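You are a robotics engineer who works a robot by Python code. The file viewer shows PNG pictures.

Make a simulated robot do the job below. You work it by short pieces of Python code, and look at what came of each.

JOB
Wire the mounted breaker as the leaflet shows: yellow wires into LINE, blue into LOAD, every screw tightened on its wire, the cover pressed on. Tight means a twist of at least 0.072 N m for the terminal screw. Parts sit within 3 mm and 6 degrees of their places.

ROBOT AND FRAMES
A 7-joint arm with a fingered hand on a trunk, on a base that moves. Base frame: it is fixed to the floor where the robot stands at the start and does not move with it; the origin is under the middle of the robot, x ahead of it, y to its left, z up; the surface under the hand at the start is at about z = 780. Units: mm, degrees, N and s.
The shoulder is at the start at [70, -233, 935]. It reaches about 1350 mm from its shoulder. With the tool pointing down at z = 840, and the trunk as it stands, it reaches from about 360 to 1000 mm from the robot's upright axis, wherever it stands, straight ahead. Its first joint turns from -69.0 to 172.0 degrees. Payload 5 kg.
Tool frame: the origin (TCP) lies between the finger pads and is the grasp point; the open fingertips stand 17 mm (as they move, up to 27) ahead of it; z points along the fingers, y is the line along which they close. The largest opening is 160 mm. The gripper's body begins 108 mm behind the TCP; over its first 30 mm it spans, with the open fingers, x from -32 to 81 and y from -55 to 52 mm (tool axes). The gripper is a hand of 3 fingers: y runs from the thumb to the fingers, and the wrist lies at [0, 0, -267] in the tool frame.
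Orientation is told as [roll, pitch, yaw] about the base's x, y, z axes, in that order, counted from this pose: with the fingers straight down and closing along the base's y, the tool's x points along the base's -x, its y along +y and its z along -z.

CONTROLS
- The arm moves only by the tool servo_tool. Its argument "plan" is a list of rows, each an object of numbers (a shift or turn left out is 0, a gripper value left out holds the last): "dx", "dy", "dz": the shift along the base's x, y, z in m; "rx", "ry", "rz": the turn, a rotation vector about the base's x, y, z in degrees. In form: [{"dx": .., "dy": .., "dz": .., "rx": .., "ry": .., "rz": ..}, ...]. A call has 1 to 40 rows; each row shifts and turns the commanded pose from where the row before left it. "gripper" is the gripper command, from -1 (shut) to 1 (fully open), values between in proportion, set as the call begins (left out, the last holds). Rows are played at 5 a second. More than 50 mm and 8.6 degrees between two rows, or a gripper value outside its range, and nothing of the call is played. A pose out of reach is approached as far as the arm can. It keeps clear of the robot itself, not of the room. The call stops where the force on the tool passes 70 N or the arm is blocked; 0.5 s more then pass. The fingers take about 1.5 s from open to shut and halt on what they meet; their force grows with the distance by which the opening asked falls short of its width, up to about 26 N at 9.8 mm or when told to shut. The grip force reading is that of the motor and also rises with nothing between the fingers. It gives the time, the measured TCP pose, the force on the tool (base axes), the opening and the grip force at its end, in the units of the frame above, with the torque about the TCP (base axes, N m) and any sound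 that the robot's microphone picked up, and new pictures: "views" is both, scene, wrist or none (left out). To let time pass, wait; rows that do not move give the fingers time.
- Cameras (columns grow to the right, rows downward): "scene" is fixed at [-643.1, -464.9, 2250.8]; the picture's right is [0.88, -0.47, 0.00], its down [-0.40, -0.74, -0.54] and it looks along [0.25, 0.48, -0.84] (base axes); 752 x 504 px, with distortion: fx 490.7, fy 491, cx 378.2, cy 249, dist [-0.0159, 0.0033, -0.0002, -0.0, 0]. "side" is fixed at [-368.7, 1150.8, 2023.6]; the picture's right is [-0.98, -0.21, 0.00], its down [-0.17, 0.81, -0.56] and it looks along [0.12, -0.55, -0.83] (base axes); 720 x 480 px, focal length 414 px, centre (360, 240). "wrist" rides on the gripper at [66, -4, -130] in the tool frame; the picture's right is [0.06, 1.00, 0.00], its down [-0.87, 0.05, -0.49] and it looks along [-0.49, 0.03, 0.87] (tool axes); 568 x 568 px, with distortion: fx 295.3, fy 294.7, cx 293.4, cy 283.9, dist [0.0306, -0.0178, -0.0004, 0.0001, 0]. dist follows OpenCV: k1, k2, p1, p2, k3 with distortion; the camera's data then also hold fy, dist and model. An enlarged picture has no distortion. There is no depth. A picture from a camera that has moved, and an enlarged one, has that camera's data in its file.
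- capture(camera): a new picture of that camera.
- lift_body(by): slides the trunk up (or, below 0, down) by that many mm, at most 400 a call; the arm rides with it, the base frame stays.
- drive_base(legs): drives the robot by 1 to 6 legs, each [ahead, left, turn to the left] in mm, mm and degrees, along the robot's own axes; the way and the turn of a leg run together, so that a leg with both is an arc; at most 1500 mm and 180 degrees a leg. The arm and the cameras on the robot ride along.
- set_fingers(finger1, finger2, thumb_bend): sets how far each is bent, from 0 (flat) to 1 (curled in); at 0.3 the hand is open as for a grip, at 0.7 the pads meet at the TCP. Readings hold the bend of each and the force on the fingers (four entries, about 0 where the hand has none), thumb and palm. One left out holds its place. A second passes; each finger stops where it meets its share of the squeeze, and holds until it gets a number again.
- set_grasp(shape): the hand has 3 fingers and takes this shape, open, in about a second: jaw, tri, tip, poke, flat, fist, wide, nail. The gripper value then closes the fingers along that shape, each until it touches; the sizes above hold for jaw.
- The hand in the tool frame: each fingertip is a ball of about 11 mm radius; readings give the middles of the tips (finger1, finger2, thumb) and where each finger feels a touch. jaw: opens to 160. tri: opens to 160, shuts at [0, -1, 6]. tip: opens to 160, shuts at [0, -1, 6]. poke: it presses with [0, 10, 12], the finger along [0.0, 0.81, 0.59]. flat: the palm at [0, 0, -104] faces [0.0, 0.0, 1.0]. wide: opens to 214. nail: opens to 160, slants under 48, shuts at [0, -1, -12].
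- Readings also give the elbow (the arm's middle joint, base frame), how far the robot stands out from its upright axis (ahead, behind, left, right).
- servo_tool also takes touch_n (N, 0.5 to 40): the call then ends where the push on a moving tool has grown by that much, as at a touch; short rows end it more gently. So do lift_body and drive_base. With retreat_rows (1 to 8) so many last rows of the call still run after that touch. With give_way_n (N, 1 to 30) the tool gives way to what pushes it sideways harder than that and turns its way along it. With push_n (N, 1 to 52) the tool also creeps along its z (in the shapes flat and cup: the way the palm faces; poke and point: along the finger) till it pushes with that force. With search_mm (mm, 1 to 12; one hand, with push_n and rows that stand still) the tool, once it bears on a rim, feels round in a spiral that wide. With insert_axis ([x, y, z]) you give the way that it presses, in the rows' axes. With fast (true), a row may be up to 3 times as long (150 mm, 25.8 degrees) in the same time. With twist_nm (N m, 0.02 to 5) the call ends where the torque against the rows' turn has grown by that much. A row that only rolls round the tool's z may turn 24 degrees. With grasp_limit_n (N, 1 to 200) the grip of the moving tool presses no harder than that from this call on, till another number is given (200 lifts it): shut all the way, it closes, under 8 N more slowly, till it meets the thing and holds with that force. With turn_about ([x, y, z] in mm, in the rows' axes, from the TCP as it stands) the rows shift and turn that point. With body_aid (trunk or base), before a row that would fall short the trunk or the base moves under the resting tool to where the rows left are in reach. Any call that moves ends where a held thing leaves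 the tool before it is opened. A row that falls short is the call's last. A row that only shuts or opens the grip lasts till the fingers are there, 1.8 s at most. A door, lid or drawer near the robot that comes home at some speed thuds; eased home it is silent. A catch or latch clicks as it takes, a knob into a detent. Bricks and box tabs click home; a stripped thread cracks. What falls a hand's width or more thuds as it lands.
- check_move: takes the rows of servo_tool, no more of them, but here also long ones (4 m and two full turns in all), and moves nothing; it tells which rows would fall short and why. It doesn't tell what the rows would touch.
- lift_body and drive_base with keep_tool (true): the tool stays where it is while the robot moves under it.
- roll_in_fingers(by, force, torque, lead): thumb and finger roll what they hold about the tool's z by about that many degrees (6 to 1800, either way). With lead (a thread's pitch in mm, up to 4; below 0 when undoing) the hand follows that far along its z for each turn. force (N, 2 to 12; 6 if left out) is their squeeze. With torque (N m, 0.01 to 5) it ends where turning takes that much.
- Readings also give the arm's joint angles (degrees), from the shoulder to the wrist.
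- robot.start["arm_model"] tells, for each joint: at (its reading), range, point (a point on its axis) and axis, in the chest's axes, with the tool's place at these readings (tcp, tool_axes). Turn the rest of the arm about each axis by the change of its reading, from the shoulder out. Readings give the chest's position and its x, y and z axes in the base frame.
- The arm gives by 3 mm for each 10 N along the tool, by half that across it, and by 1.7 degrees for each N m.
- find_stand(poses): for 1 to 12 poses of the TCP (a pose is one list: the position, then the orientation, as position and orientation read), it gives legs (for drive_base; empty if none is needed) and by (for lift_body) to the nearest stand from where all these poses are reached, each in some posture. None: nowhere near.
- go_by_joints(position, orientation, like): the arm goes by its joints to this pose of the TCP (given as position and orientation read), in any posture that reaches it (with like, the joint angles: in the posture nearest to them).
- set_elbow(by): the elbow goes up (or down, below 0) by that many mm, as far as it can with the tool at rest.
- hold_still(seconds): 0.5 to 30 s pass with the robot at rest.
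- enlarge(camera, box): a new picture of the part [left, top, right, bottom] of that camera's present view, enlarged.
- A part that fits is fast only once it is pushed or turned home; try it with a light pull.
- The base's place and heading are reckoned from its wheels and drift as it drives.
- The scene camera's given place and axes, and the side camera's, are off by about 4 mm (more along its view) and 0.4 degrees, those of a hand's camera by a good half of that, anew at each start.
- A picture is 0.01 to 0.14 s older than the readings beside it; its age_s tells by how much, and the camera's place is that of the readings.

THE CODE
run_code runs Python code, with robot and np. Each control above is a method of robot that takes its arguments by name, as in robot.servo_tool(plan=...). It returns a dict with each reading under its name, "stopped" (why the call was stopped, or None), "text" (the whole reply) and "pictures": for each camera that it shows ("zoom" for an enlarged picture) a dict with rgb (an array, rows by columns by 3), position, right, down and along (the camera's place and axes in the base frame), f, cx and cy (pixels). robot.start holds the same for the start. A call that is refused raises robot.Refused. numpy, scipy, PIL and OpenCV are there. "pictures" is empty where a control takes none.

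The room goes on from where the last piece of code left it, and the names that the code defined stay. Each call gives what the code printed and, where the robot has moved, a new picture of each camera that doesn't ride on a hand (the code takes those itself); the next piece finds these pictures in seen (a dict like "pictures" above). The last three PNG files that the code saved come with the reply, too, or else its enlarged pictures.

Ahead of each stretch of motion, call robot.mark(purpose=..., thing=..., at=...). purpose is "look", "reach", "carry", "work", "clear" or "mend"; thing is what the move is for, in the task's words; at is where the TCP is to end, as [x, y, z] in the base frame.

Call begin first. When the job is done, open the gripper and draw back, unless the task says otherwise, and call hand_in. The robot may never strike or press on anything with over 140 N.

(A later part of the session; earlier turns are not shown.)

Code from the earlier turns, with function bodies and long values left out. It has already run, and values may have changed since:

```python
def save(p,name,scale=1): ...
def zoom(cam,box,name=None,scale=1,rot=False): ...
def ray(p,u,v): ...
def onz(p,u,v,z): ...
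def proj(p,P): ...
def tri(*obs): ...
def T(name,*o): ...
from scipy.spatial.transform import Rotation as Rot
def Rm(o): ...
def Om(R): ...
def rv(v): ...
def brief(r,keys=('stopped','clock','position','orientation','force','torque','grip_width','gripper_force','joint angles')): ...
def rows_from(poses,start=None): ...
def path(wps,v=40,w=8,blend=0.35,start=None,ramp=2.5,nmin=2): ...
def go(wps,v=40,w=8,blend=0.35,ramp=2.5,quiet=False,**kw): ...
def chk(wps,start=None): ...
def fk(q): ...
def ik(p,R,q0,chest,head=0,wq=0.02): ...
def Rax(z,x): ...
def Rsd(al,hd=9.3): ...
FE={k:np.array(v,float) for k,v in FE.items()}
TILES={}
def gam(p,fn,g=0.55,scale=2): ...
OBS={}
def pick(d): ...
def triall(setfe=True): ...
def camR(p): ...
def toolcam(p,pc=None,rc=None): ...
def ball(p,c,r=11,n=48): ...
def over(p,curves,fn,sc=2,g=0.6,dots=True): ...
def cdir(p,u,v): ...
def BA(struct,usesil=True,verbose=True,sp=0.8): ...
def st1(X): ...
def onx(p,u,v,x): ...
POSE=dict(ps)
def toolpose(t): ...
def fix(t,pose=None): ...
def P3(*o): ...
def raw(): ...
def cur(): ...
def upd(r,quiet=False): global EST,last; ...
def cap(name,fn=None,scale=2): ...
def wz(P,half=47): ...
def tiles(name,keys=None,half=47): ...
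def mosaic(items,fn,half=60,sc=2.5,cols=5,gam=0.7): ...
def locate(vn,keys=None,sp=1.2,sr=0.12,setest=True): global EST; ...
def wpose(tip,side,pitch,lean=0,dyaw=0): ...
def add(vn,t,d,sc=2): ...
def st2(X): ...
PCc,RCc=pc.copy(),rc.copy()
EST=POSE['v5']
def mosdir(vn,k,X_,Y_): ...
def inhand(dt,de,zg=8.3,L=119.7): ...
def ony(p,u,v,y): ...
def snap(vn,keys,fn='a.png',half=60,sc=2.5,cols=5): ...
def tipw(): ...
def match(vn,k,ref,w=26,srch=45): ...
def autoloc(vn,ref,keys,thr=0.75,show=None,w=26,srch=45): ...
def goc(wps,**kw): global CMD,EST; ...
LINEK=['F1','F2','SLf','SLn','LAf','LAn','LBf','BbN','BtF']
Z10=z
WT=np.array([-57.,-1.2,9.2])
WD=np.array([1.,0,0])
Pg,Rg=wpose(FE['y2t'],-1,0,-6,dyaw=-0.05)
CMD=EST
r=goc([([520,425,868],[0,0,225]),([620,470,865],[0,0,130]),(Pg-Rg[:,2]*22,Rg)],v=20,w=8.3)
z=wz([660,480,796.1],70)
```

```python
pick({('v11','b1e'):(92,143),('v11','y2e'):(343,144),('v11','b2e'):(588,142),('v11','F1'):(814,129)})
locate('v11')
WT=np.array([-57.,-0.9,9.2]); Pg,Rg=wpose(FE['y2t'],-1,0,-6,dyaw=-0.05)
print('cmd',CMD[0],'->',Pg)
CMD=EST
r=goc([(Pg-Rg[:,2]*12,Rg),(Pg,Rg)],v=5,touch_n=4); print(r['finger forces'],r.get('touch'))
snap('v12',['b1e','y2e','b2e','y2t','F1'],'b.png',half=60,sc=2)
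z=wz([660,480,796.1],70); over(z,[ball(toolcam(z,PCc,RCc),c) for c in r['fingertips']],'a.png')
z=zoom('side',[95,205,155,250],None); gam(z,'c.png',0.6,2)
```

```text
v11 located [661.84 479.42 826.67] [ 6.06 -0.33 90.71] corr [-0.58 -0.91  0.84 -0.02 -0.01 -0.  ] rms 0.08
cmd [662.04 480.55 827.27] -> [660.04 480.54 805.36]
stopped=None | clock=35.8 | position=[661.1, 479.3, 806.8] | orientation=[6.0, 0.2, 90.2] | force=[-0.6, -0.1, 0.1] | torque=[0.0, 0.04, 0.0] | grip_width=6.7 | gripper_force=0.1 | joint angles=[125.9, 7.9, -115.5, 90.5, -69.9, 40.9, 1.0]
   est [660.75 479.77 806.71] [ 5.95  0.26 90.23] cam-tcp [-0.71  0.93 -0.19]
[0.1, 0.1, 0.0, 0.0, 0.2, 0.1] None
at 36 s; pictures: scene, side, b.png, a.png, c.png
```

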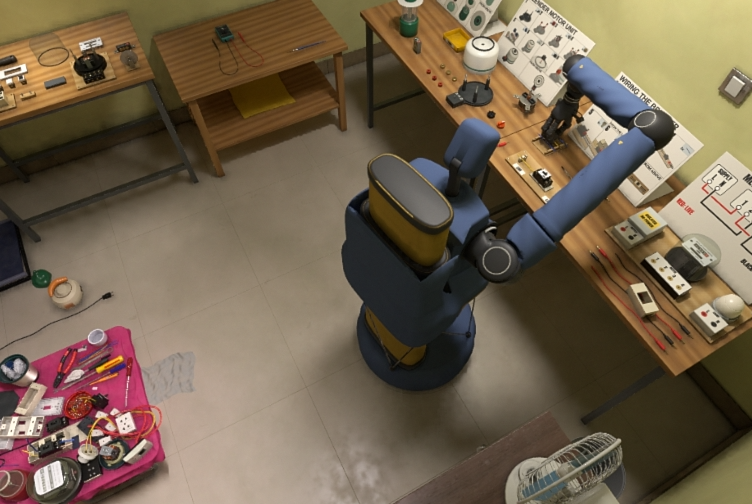

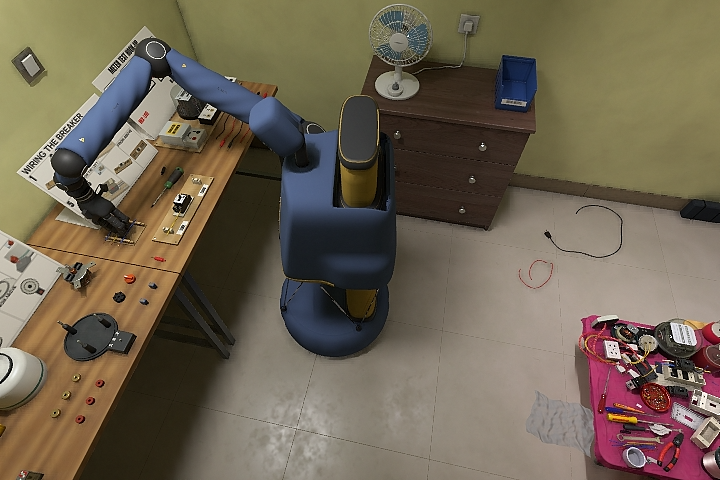

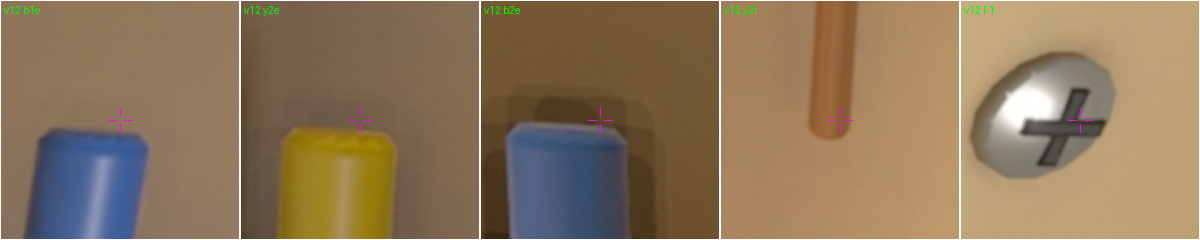

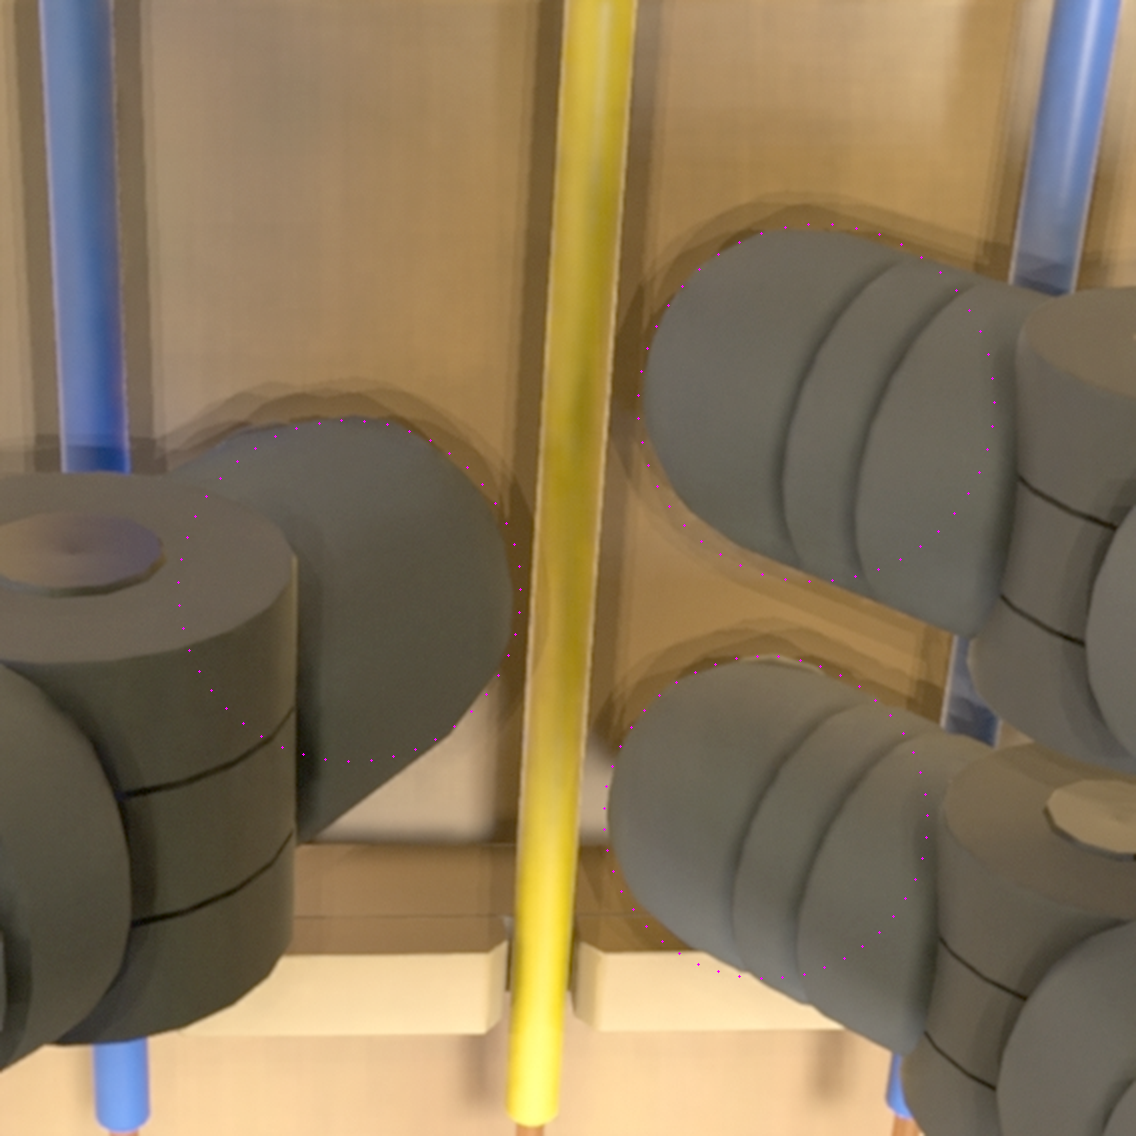

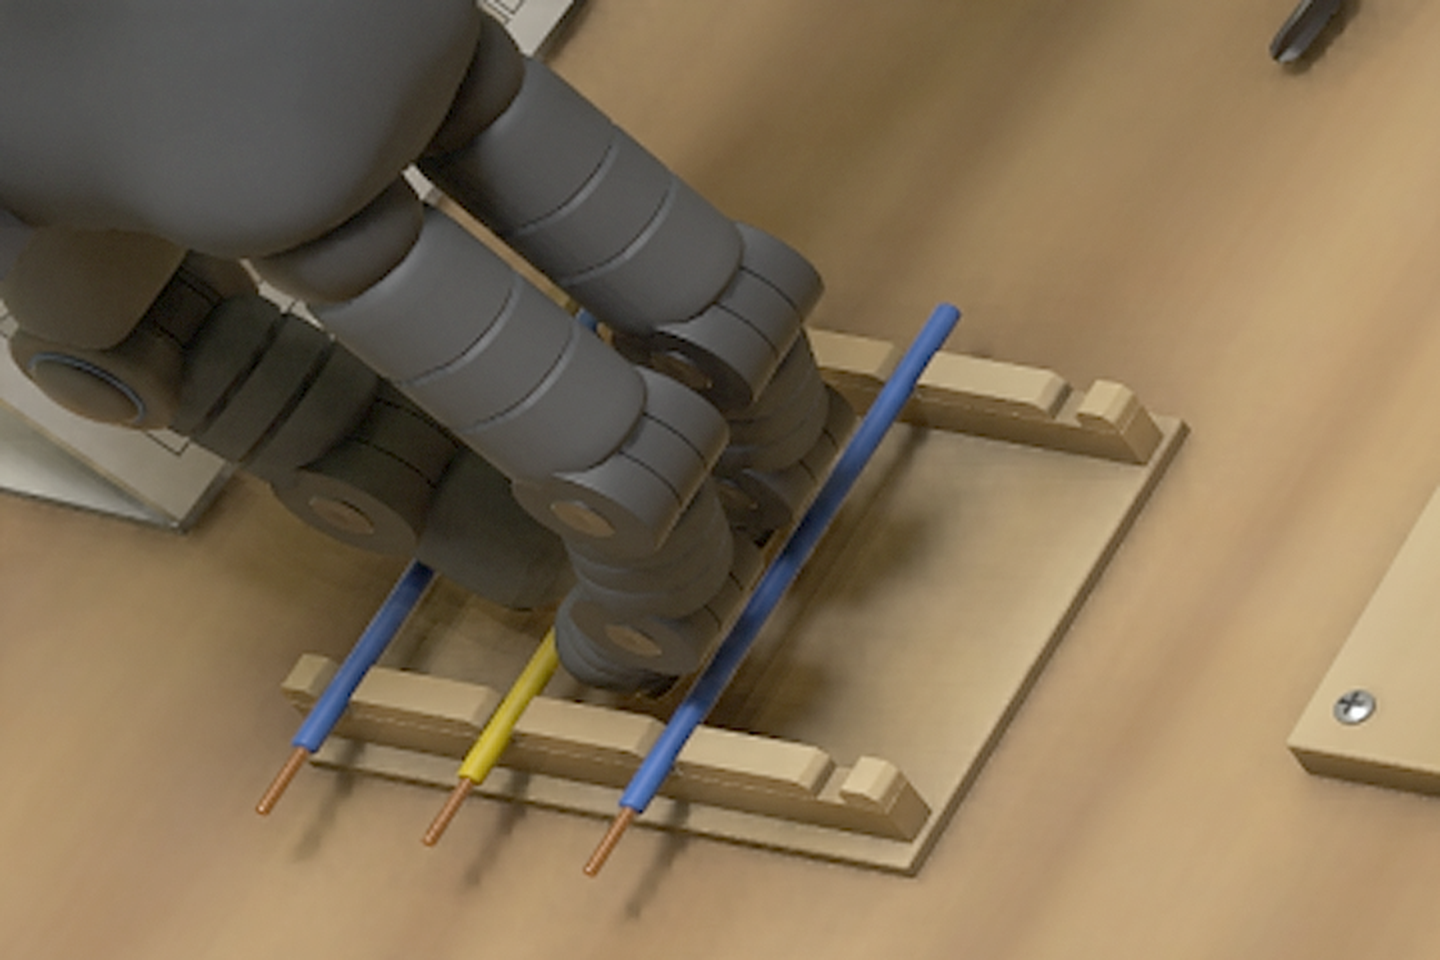

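```python
pick({('v12','b1e'):(94,131),('v12','y2e'):(340,129),('v12','b2e'):(567,125),('v12','y2t'):(830,131),('v12','F1'):(1063,128)})
locate('v12')
print('wire in tool',EST[1].T@(FE['y2t']-EST[0]),EST[1].T@(FE['y2e']-EST[0]))
```

```text
v12 located [659.88 479.43 806.37] [ 6.    0.29 90.2 ] corr [-0.86 -0.34 -0.34 -0.03  0.05 -0.03] rms 0.15
wire in tool [-58.17  -1.03   9.91] [61.59 -1.3  10.5 ]
at 36 s; pictures: none, as the robot has not moved
```

```python
E0=EST
r=upd(robot.servo_tool(plan=[dict(dz=-0.0008,dy=0.0006)]))
r=upd(robot.servo_tool(plan=[{}],gripper=-1,grasp_limit_n=8)); print(r['finger forces'],r.get('touch'),r['fingertips'])
assert r['finger forces'][0]>1.5 and r['finger forces'][1]>1.5
CMD=(E0[0]+[0,0.6,-0.8],E0[1])
WT=np.array([-57.7,-1.0,9.3])
FE['Hf']=np.array([494.5,357.75,808.7]);FE['Hn']=np.array([476.5,357.7,808.7])
P,R=wpose([494.5,364,814],1,16.5,-27)
robot.mark(purpose='carry',thing='second yellow wire',at=[round(float(v)) for v in P])
Rmid=lambda t,yaw: Rot.from_rotvec(t*Rot.from_matrix(R@Rm([0,0,270]).T).as_rotvec()).as_matrix()@Rm([0,0,yaw])
way=[(CMD[0]-CMD[1][:,2]*35,CMD[1]),([600,462,866],Rmid(0.3,160)),([525,428,862],Rmid(0.75,235)),(P,R)]
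c=chk(way)
```

```text
stopped=None | clock=36.3 | position=[659.8, 480.7, 805.5] | orientation=[6.0, 0.2, 90.2] | force=[-0.5, -0.1, -0.1] | torque=[0.03, 0.01, 0.02] | grip_width=6.6 | gripper_force=0.1 | joint angles=[125.8, 7.8, -115.5, 90.5, -69.9, 40.9, 1.1]
   est [659.67 480.62 805.65] [ 5.97  0.37 90.14] cam-tcp [-0.25 -0.17  0.3 ]
stopped=None | clock=37.4 | position=[659.9, 480.6, 805.5] | orientation=[6.0, 0.2, 90.2] | force=[-0.6, 0.5, 0.3] | torque=[0.01, 0.01, -0.01] | grip_width=0.4 | gripper_force=7.9 | joint angles=[125.8, 7.8, -115.5, 90.5, -69.9, 40.9, 1.1]
   est [659.82 480.53 805.66] [ 5.97  0.36 90.14] cam-tcp [-0.16 -0.15  0.31]
[3.0, 3.0, 0.1, 0.0, 5.9, 0.0] [[15.0, 1.5, 8.1], [-15.6, 2.5, 7.6], [-0.3, -1.9, 8.2]] [[15.0, 9.2, 5.9], [-15.2, 10.4, 6.6], [0.1, -10.8, 3.8]]
every row is in reach
fingertips at the last pose, as now bent (base frame): [[506.0, 435.0, 831.0], [506.0, 406.0, 823.0], [488.0, 417.0, 838.0]]
at 37 s; pictures: scene, side
```

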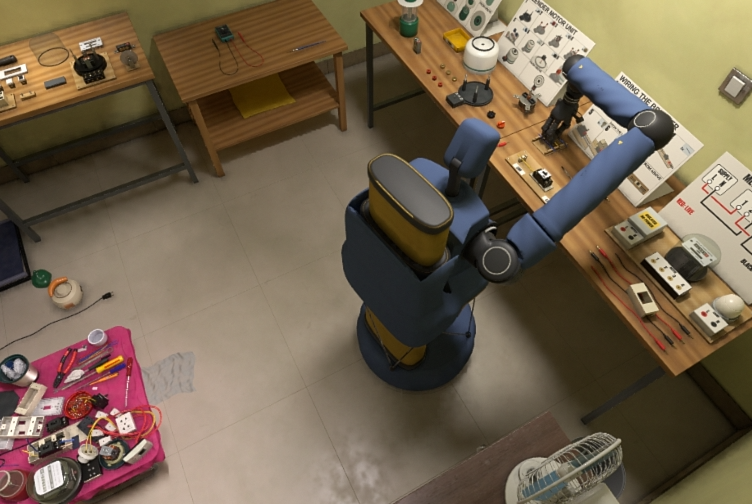

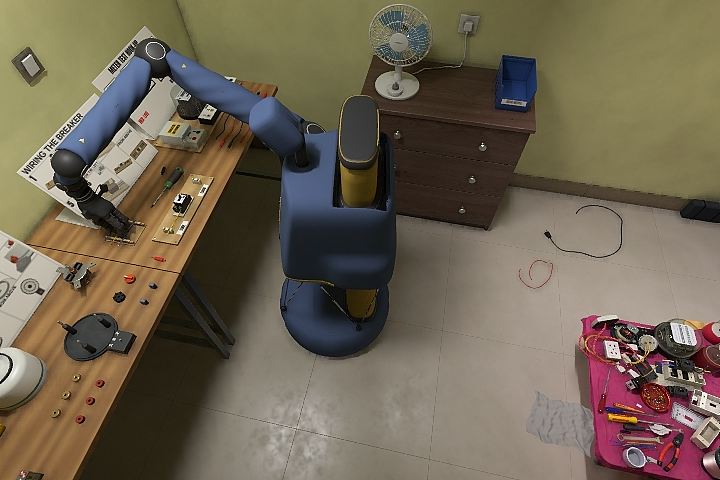

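```python
rows=path(way,16,8.3,start=CMD); p,Q=CMD; tp=[]
for w in rows:
    p=p+1000*np.array([w['dx'],w['dy'],w['dz']]);Q=rv([w['rx'],w['ry'],w['rz']])@Q;tp.append(p+Q@WT)
print(np.array(tp)[-12:].round(0).tolist())
assert min(t[1] for t in tp)>362
r=goc(way,v=16,w=8.3); print(r['finger forces'],r.get('touch'))
autoloc('v13',['v5','v7'],LINEK,show='b.png')
def wiretiles(vn):
    P,R=EST;FE['wtip']=P+R@WT;FE['wtail']=P+R@(WT+119.7*WD)
    TILES[vn]['wtip']=wz(FE['wtip']);TILES[vn]['wtail']=wz(FE['wtail'])
    mosaic([(vn,'wtip'),(vn,'wtail')],'c.png',half=75,sc=2)
wiretiles('v13'); print('cmd',CMD[0],Om(CMD[1]),'tip',tipw())
z=wz(FE['Hf']+[-4,0,4]); over(z,[[proj(toolcam(z,PCc,RCc),WT+WD*s) for s in(0,13,20)]],'a.png',g=0.5)
```

```text
[[510.0, 433.0, 865.0], [504.0, 422.0, 864.0], [500.0, 411.0, 862.0], [496.0, 401.0, 860.0], [493.0, 392.0, 858.0], [492.0, 384.0, 854.0], [491.0, 377.0, 848.0], [492.0, 372.0, 839.0], [493.0, 368.0, 830.0], [494.0, 365.0, 821.0], [494.0, 364.0, 816.0], [494.0, 364.0, 814.0]]
stopped=None | clock=43.1 | position=[500.5, 418.6, 837.3] | orientation=[-27.2, 16.3, -89.8] | force=[0.1, -0.3, -1.4] | torque=[0.02, 0.04, 0.0] | grip_width=0.3 | gripper_force=8.1 | joint angles=[137.1, 21.8, -128.3, 113.1, -25.5, 55.1, -155.0]
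   est [500.04 418.79 837.8 ] [-27.25  16.28 -89.92] cam-tcp [-0.93  0.38  1.  ]
[2.8, 2.9, 0.0, 0.0, 5.5, 0.0] [[15.6, 1.0, 8.6], [-14.8, 1.3, 8.9], [-0.1, -1.9, 8.6]]
{'F1': 0.71, 'F2': 0.78, 'SLf': 0.76, 'SLn': 0.75, 'LAf': 0.52, 'LAn': 0.92, 'LBf': 0.55, 'BbN': 0.88, 'BtF': 0.83}
v13 located [500.7  418.35 836.39] [-27.11  16.31 -90.  ] corr [ 0.67 -0.44 -1.42  0.03 -0.13 -0.12] rms 1.38
cmd [499.28 417.13 837.9 ] [-27.    16.5  -89.64] tip [495.57 365.17 812.67]
at 43 s; pictures: scene, side, b.png, c.png, a.png
```

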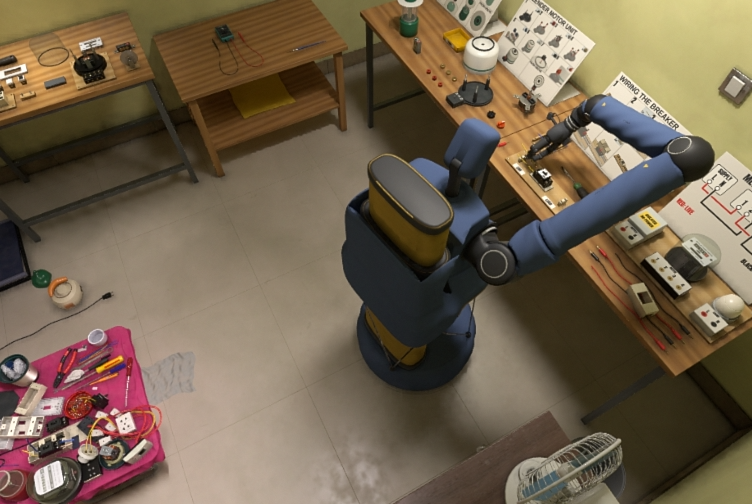

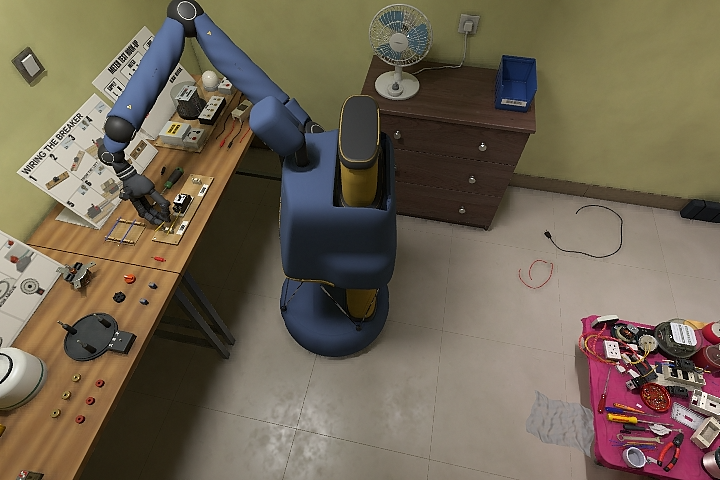

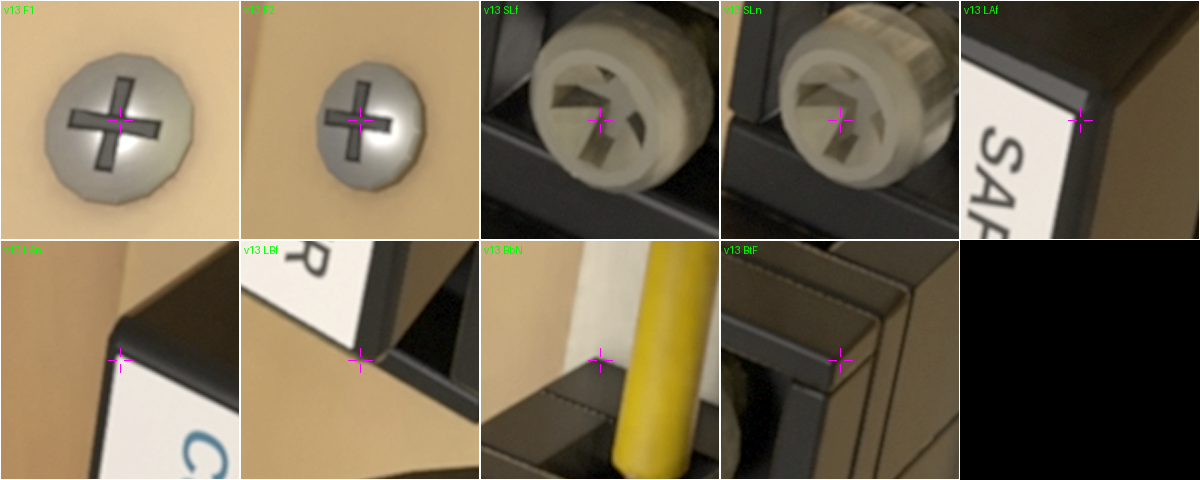

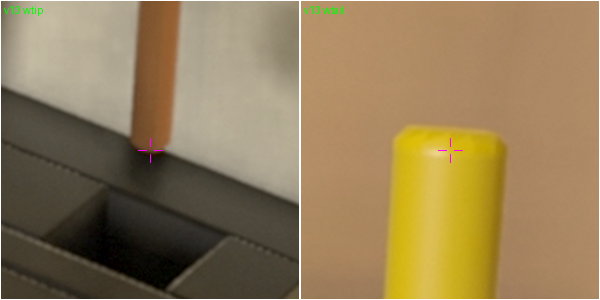

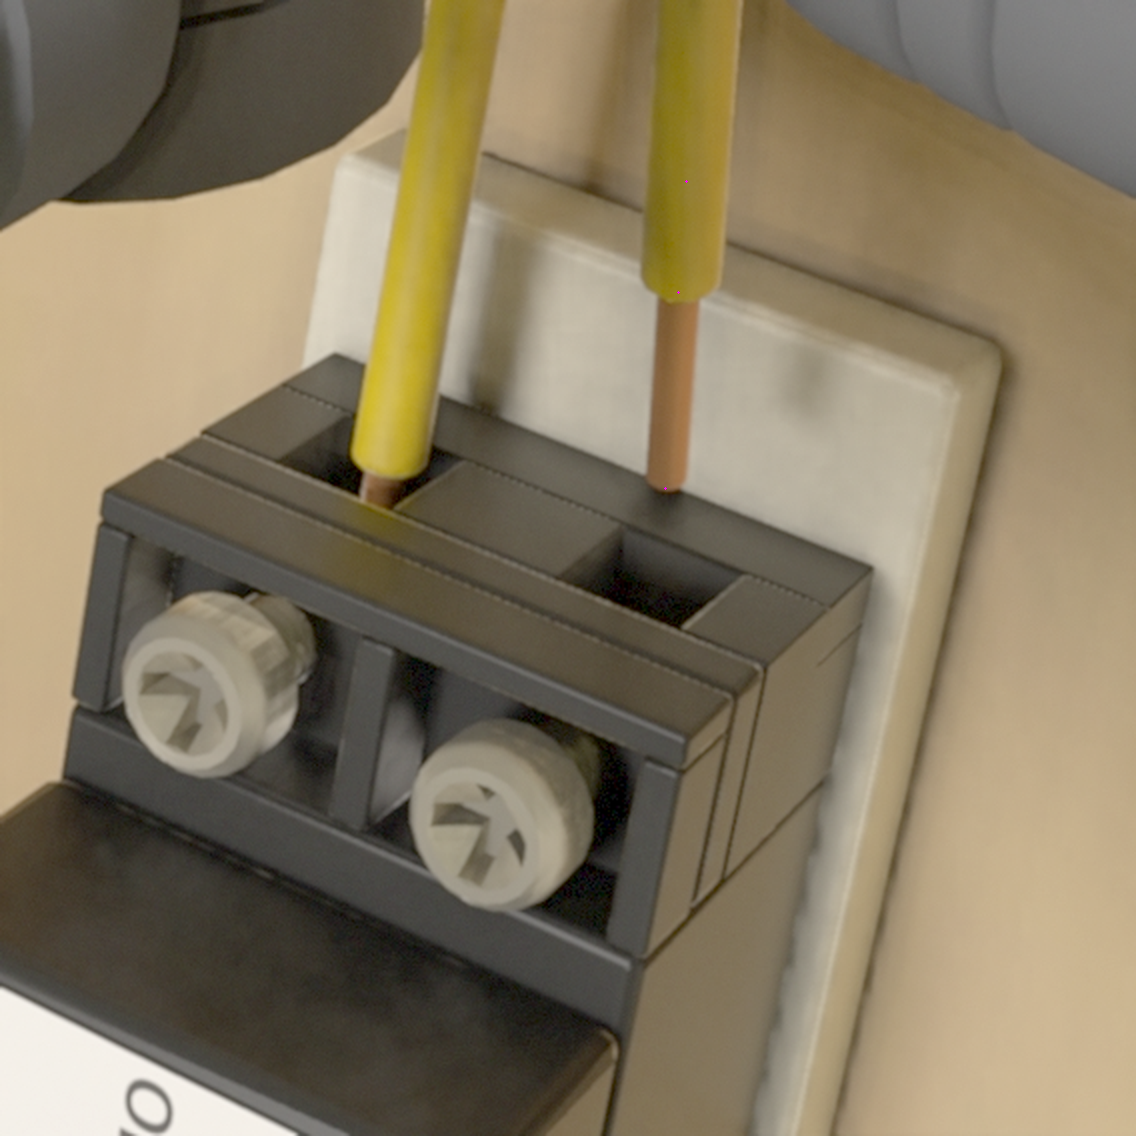

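```python
Z13=z
for k in [k for v,k in OBS if v=='v13']: del OBS[('v13',k)]
pick({('v13','F1'):(114,124),('v13','F2'):(357,121),('v13','LAf'):(1076,115),('v13','LAn'):(119,355),('v13','LBf'):(355,349)})
add('v13',Z13,{'SLf':(479,838),'SLn':(181,706),'BbN':(335,353),'BbF':(873,569),'BtF':(686,741),'HfF':(745,574),'HfN':(622,524),'HnF':(462,461)})
pc,rc,X,ps=(None,)*4
keepv={'v1','v2','v3','v4','v5','v7','v11','v12','v13'}
allobs=dict(OBS); OBS={k:v for k,v in allobs.items() if k[0] in keepv}
pc,rc,X,ps=BA(st2,True,sp=0.8); OBS=allobs
PCc,RCc=pc.copy(),rc.copy(); FE.update(X); POSE.update(ps); EST=POSE['v13']; print(PCc,EST[0],Om(EST[1]))
WT,WD=inhand(mosdir('v13','wtip',151,143),mosdir('v13','wtail',451,128),9.3)
print('tip',tipw())
```

```text
cost 48.9 mount [ 0.37 -0.89 -5.68 -0.14 -0.04  0.03] +- [0.32 0.32 0.71 0.07 0.08 0.13] r [10.57 10.28 11.38]
   v1 [0.08 0.51 0.64 0.01 0.03 0.1 ]
   v11 [-0.42 -0.62  0.8  -0.02 -0.02 -0.01]
   v12 [-0.82  0.   -0.48  0.01  0.04  0.01]
   v13 [ 0.51 -0.12 -1.15 -0.03 -0.03 -0.02]
   v2 [-0.13  0.38 -0.22 -0.01 -0.01 -0.04]
   v3 [ 0.32  0.18  0.14  0.13  0.   -0.03]
   v4 [-0.38 -1.   -0.35 -0.1  -0.05  0.03]
   v5 [ 0.38  0.07 -0.17  0.02  0.01 -0.05]
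   v7 [ 0.39  0.46  0.74 -0.05 -0.    0.03]
   BbF [503.18 357.77 798.42]
   BbN [467.5  357.71 798.43]
   BtF [503.04 357.76 821.9 ]
   F1 [525.82 477.04 792.2 ]
   F2 [443.82 476.73 792.22]
   HfF [498.08 357.92 804.97]
   HfN [490.48 357.88 804.97]
   HnF [480.02 357.84 804.93]
   HnN [472.6  357.76 804.98]
   LAf [501.98 339.53 838.45]
   LAn [468.88 339.35 838.5 ]
   LBf [502.23 302.32 838.42]
   SLf [494.31 349.95 825.53]
   SLn [476.36 349.84 825.72]
   b1e [630.59 417.71 796.38]
   b1t [629.85 537.69 796.61]
   b2e [690.28 418.11 796.41]
   sdt [611.56 347.62 780.75]
   y1e [600.29 417.44 796.54]
   y1t [599.61 537.48 796.59]
   y2e [660.13 417.84 796.64]
   y2t [659.34 537.63 796.64]
[  69.58   -3.85 -134.5 ] [500.55 418.67 836.65] [-27.22  16.25 -89.93]
tip [-56.79  -0.77   8.59] tail [62.9  -0.73 10.09]
tip [495.99 366.18 813.77]
at 43 s; pictures: none, as the robot has not moved
```

```python
FE['Hf']=np.array([494.3,357.9,808.9]);FE['Hn']=np.array([476.3,357.8,808.9])
CMD=(CMD[0]+0.6*(EST[0]-CMD[0]),EST[1])
r=goc([wpose([494.3,359,808.6],1,15.8,-27)],v=3,w=2); print(r['finger forces'])
LK=['F1','F2','SLf','SLn','LAf','LAn','LBf','BbN','BbF','BtF']
autoloc('v14',['v13'],LK); print('cmd',CMD[0],Om(CMD[1]),'tip',tipw())
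z=wz(FE['Hf']+[-4,0,4]); over(z,[[proj(toolcam(z,PCc,RCc),WT+WD*s) for s in(0,13,20)]],'a.png',g=0.5)
```

```text
stopped=None | clock=44.5 | position=[499.1, 410.8, 832.6] | orientation=[-27.3, 16.2, -90.0] | force=[-0.7, 0.9, -0.1] | torque=[-0.01, -0.03, -0.01] | grip_width=0.3 | gripper_force=8.3 | joint angles=[137.1, 22.3, -128.8, 113.8, -25.6, 54.7, -155.4]
   est [498.9  411.   832.75] [-27.26  16.29 -90.02] cam-tcp [-0.39  0.41  0.3 ]
[2.9, 2.8, 0.0, 0.1, 5.5, 0.1]
{'F1': 0.98, 'F2': 0.99, 'SLf': 0.99, 'SLn': 0.98, 'LAf': 1.0, 'LAn': 1.0, 'LBf': 0.99, 'BbN': 0.99, 'BbF': 0.99, 'BtF': 0.96}
v14 located [499.08 410.99 831.8 ] [-27.24  16.26 -90.05] corr [ 0.18 -0.01 -0.95 -0.04 -0.02 -0.03] rms 0.07
cmd [498.86 411.4  831.68] [-27.09  16.45 -89.96] tip [494.42 358.51 808.91]
at 45 s; pictures: scene, side, a.png
```

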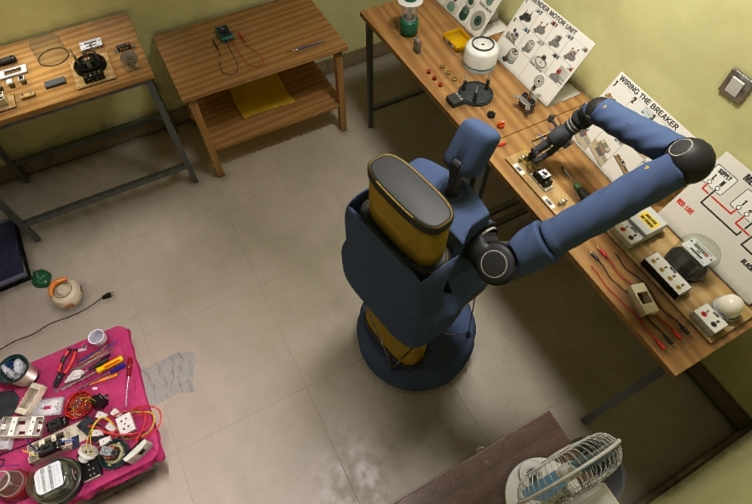

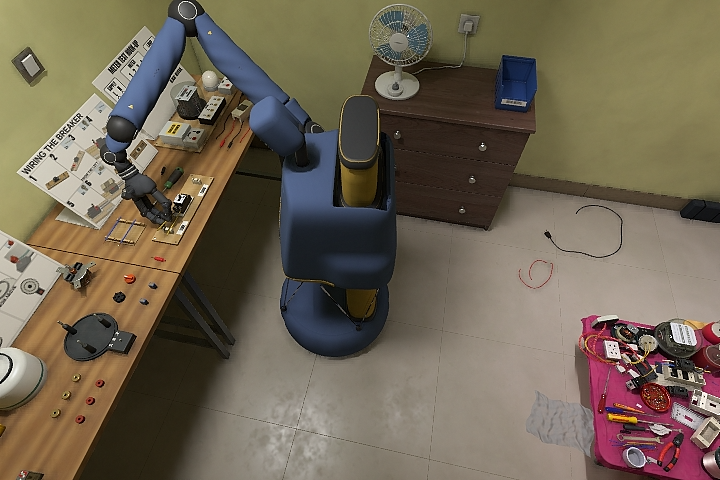

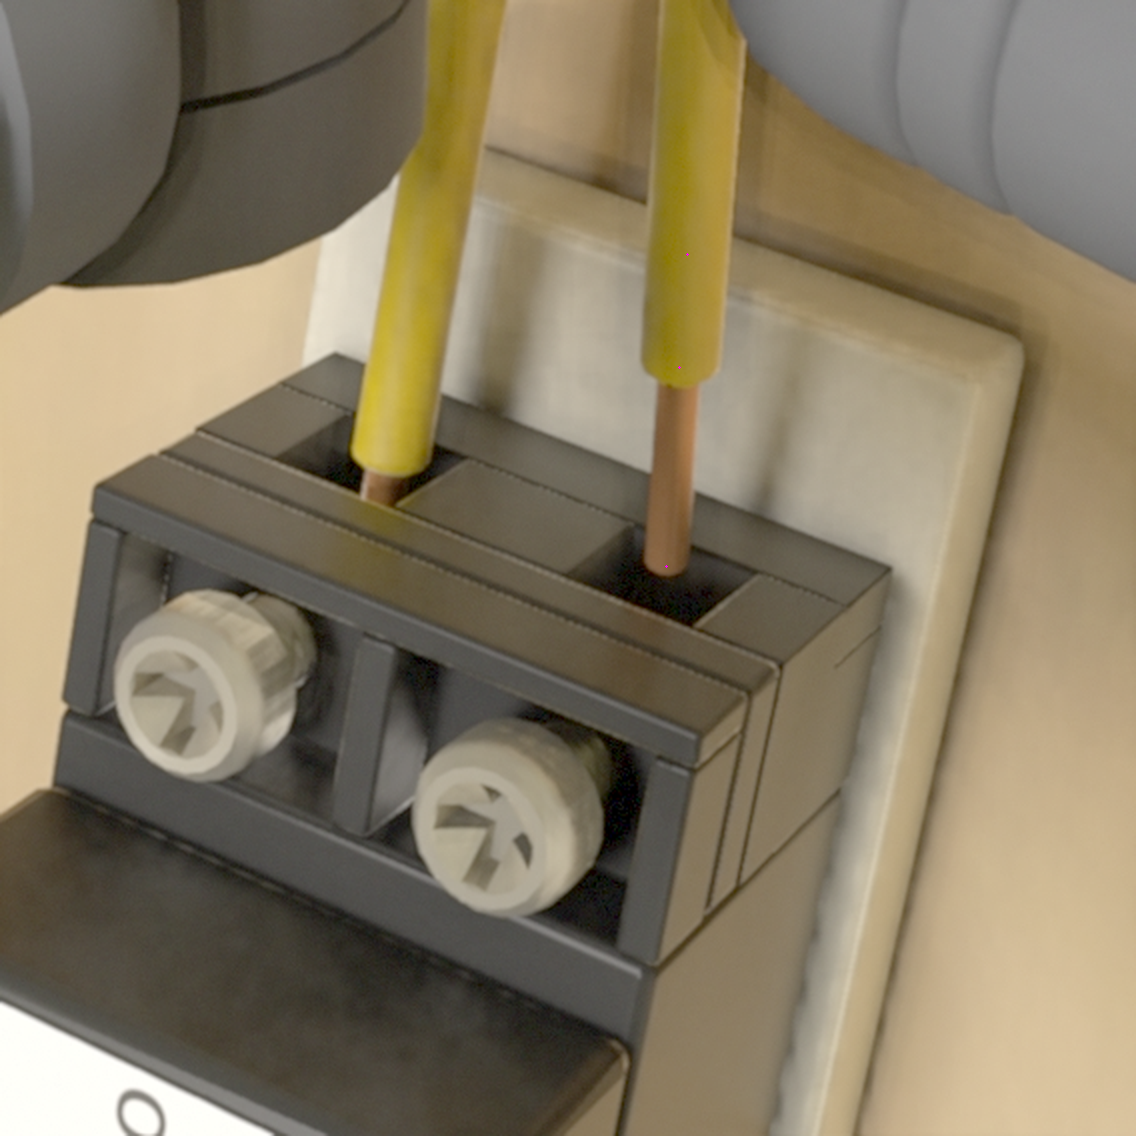

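```python
way=[wpose([494.2,354.8,808.3],1,15.6,-27),wpose([494.2,351.8,808.0],1,9,-27),wpose([494.2,348.5,808.0],1,2.2,-27)]
robot.mark(purpose='carry',thing='second yellow wire',at=[498,404,818])
r=goc(way,v=2.5,w=1.8,blend=0.25,touch_n=3.5); print(r['finger forces'],r.get('touch'))
autoloc('v15',['v13'],LK); print('cmd',CMD[0],Om(CMD[1]),'tip',tipw(),'at clip',EST[0]+EST[1]@(WT+94*WD))
z=wz(FE['Hf']+[-4,0,4]); over(z,[[proj(toolcam(z,PCc,RCc),WT+WD*s) for s in(0,13,20)]],'a.png',g=0.5)
z=wz(FE['CL']+[0,10,0],60); over(z,[[proj(toolcam(z,PCc,RCc),WT+WD*s) for s in(90,100,110,119.7)]],'b.png',g=0.6)
z=zoom('side',[150,200,200,240],None); gam(z,'c.png',0.6,2)
```

```text
stopped=None | clock=47.3 | position=[499.7, 403.6, 819.6] | orientation=[-27.0, 3.0, -89.8] | force=[-0.1, 0.4, -0.1] | torque=[0.01, -0.02, 0.0] | grip_width=0.3 | gripper_force=8.0 | joint angles=[139.4, 13.7, -131.6, 110.5, -31.7, 60.6, -155.4]
   est [499.62 404.17 819.67] [-26.89   3.01 -89.65] cam-tcp [-0.16  1.14  0.14]
[2.9, 3.0, 0.1, 0.0, 5.5, 0.1] [[15.1, 1.9, 9.2], [-15.5, 1.9, 8.8], [0.3, -2.1, 9.1]]
{'F1': 0.96, 'F2': 0.97, 'SLf': 0.88, 'SLn': 0.91, 'LAf': 1.0, 'LAn': 0.98, 'LBf': 0.84, 'BbN': 0.47, 'BbF': 0.99, 'BtF': 0.78}
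v15 located [499.01 404.38 818.79] [-26.89   3.01 -89.73] corr [-0.61  0.21 -0.88 -0.   -0.01 -0.08] rms 0.11
cmd [498.74 404.86 818.11] [-27.01   2.85 -89.95] tip [494.71 348.03 808.52] at clip [493.75 441.94 812.38]
at 47 s; pictures: scene, side, a.png, b.png, c.png
```

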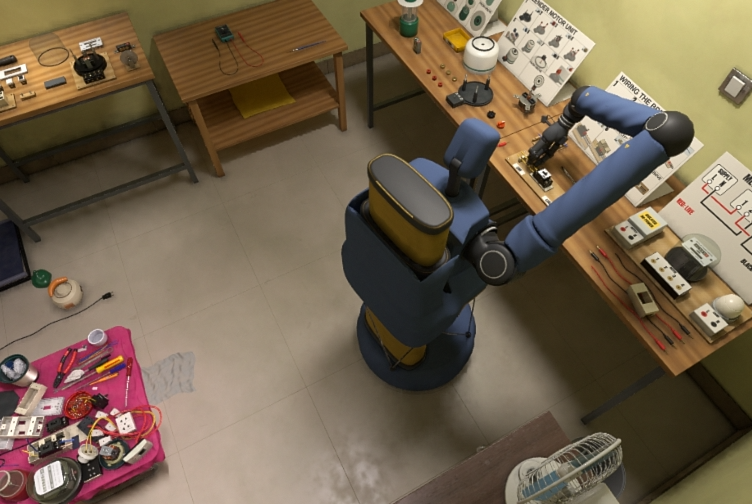

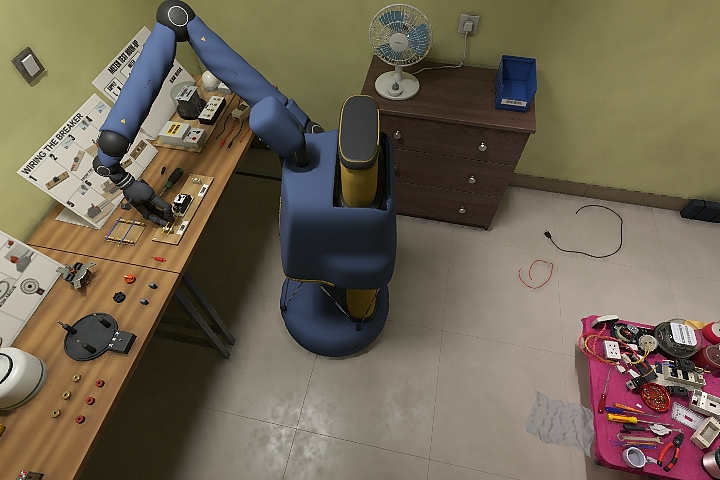

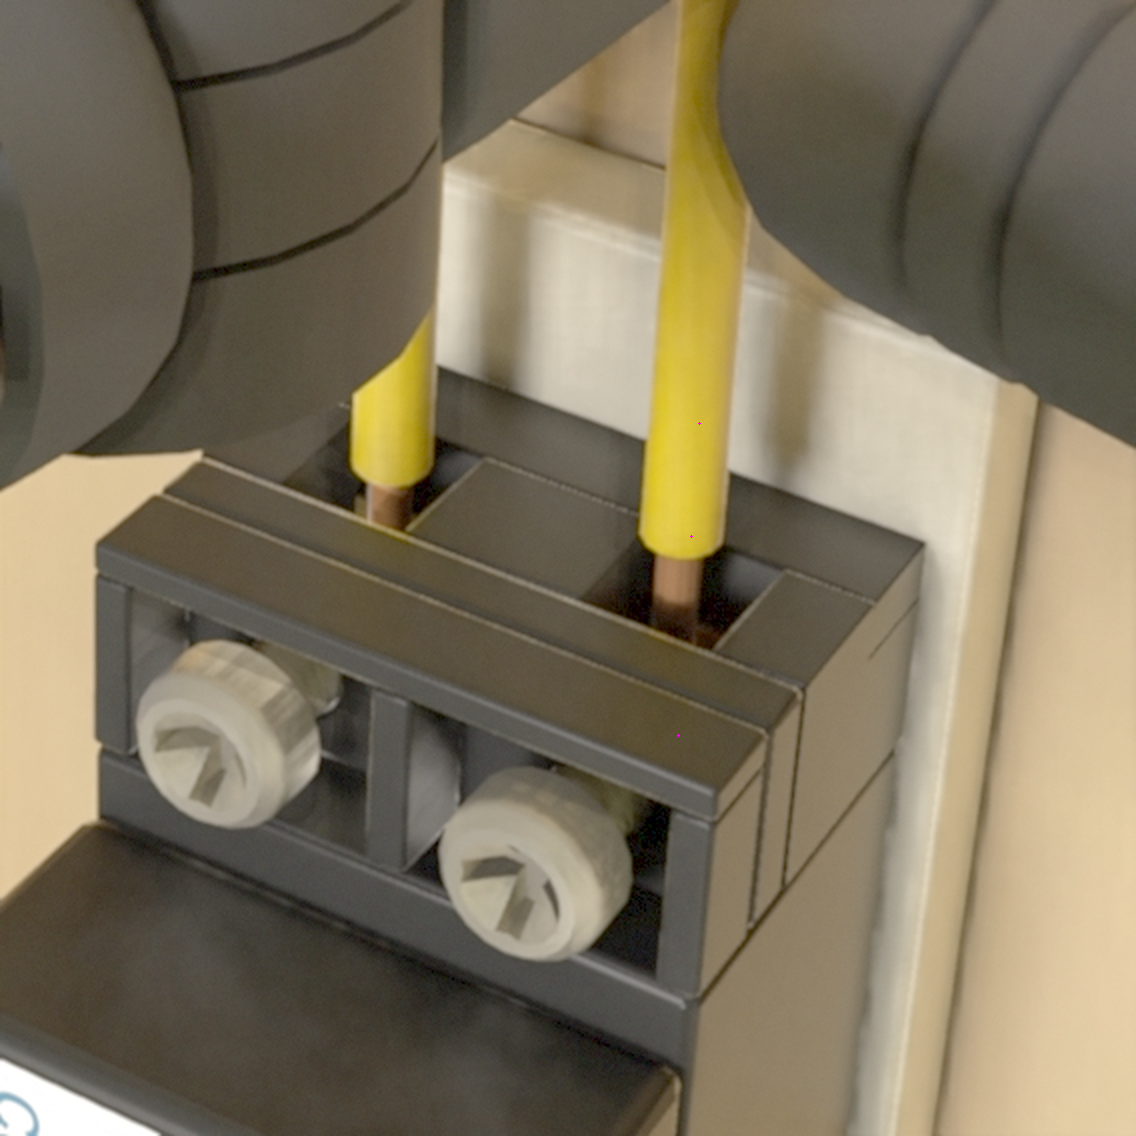

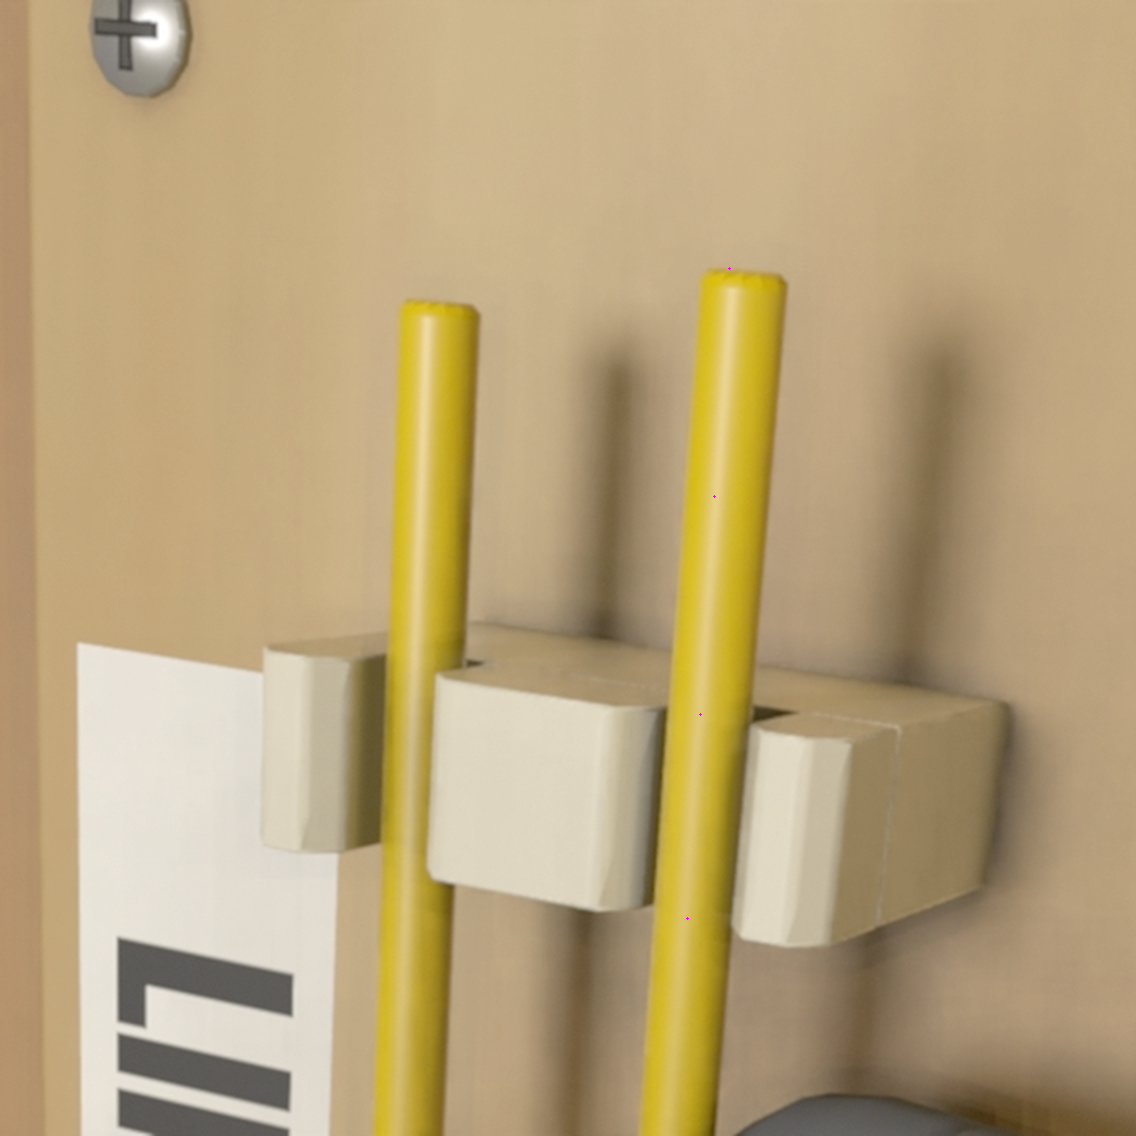

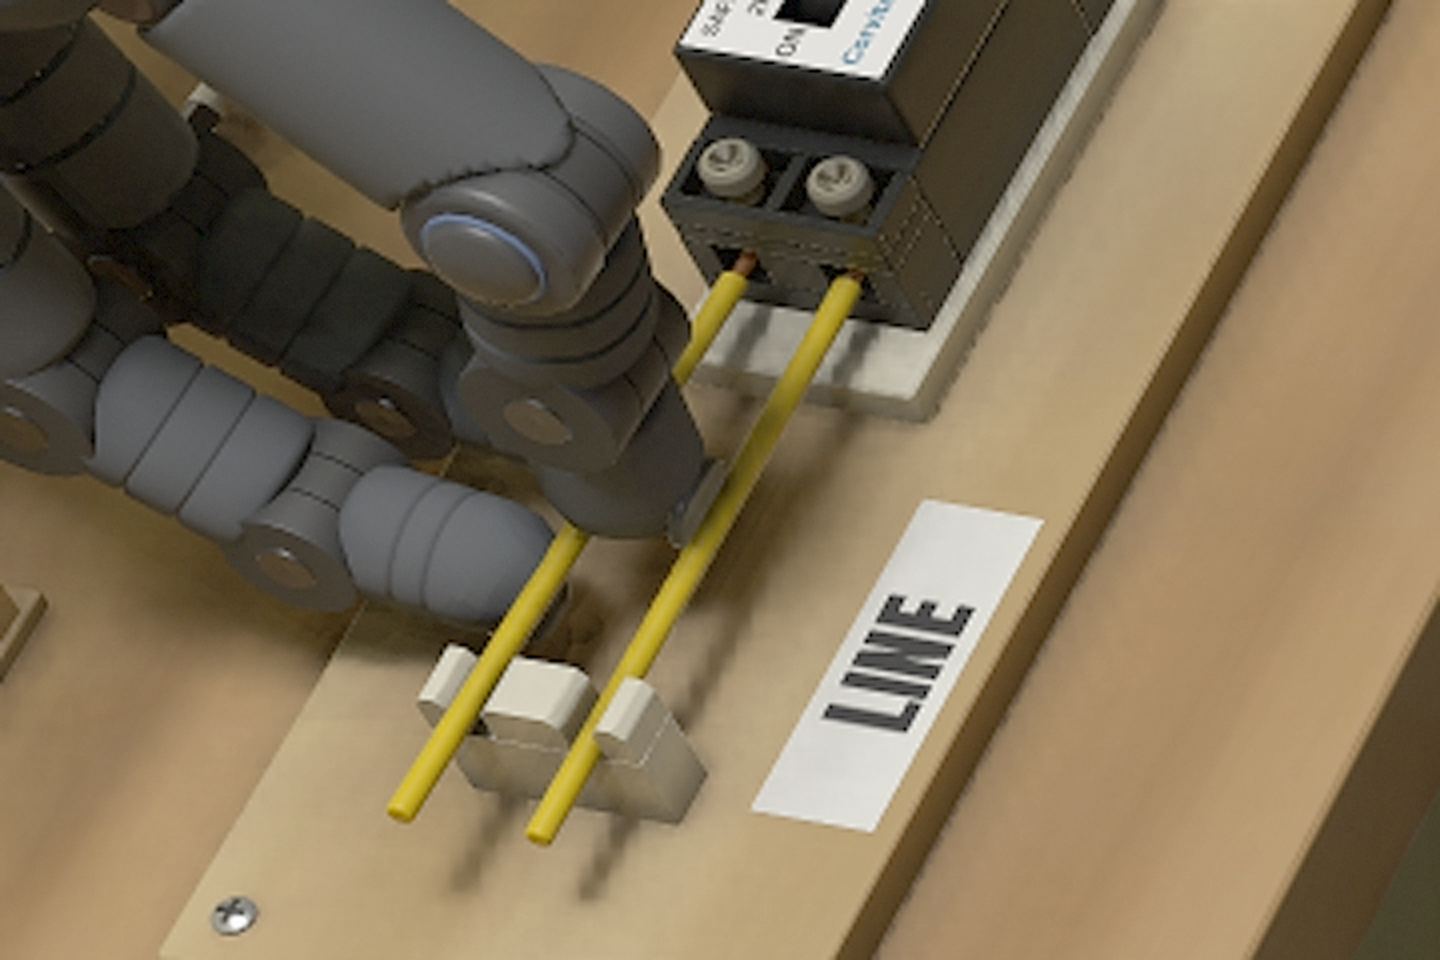

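```python
robot.mark(purpose='work',thing='second yellow wire',at=[499,401,818])
r=goc([wpose([494.0,346.5,808.0],1,2.0,-27),wpose([494.0,341,808.0],1,2.0,-27)],v=0.7,w=1,ramp=1,touch_n=2.5); print(r['finger forces'],r.get('touch'))
LK=['F1','F2','SLf','SLn','LAf','LAn','LBf','BbF','BtF']
autoloc('v16',['v13','v15'],LK); print('tip',tipw(),'at clip',EST[0]+EST[1]@(WT+97*WD))
z=wz(FE['Hf']+[-4,0,4]); over(z,[[proj(toolcam(z,PCc,RCc),WT+WD*s) for s in(0,13,20)]],'a.png',g=0.5)
z=wz(FE['CL']+[0,10,0],60); over(z,[[proj(toolcam(z,PCc,RCc),WT+WD*s) for s in(90,100,110,119.7)]],'b.png',g=0.6)
```

```text
stopped=stopped in row 8: the force on the tool changed by as much as was asked; the commanded pose now lies on the row's line, as far along as the tool got | clock=49.4 | position=[498.8, 400.1, 819.3] | orientation=[-27.1, 3.1, -89.8] | force=[-0.1, 2.5, -0.4] | torque=[0.02, 0.03, -0.03] | grip_width=0.3 | gripper_force=8.1 | joint angles=[139.5, 14.0, -131.7, 110.8, -31.7, 60.5, -155.6]
   est [498.89 401.02 819.03] [-26.92   3.11 -89.76] cam-tcp [ 0.17  1.84 -0.53]
[2.9, 2.7, 0.0, 0.0, 5.7, 0.0] [[14.9, 2.2, 8.7], [-14.4, 0.9, 8.8], [0.1, -2.1, 9.1]]
{'F1': 0.99, 'F2': 0.99, 'SLf': 1.0, 'SLn': 1.0, 'LAf': 1.0, 'LAn': 1.0, 'LBf': 1.0, 'BbF': 1.0, 'BtF': 0.99}
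v16 located [499.05 401.1  818.63] [-26.9    3.08 -89.78] corr [ 0.16  0.08 -0.41 -0.02 -0.01 -0.03] rms 0.12
tip [494.68 344.77 808.28] at clip [493.8  441.68 812.39]
at 49 s; pictures: scene, side, a.png, b.png
```

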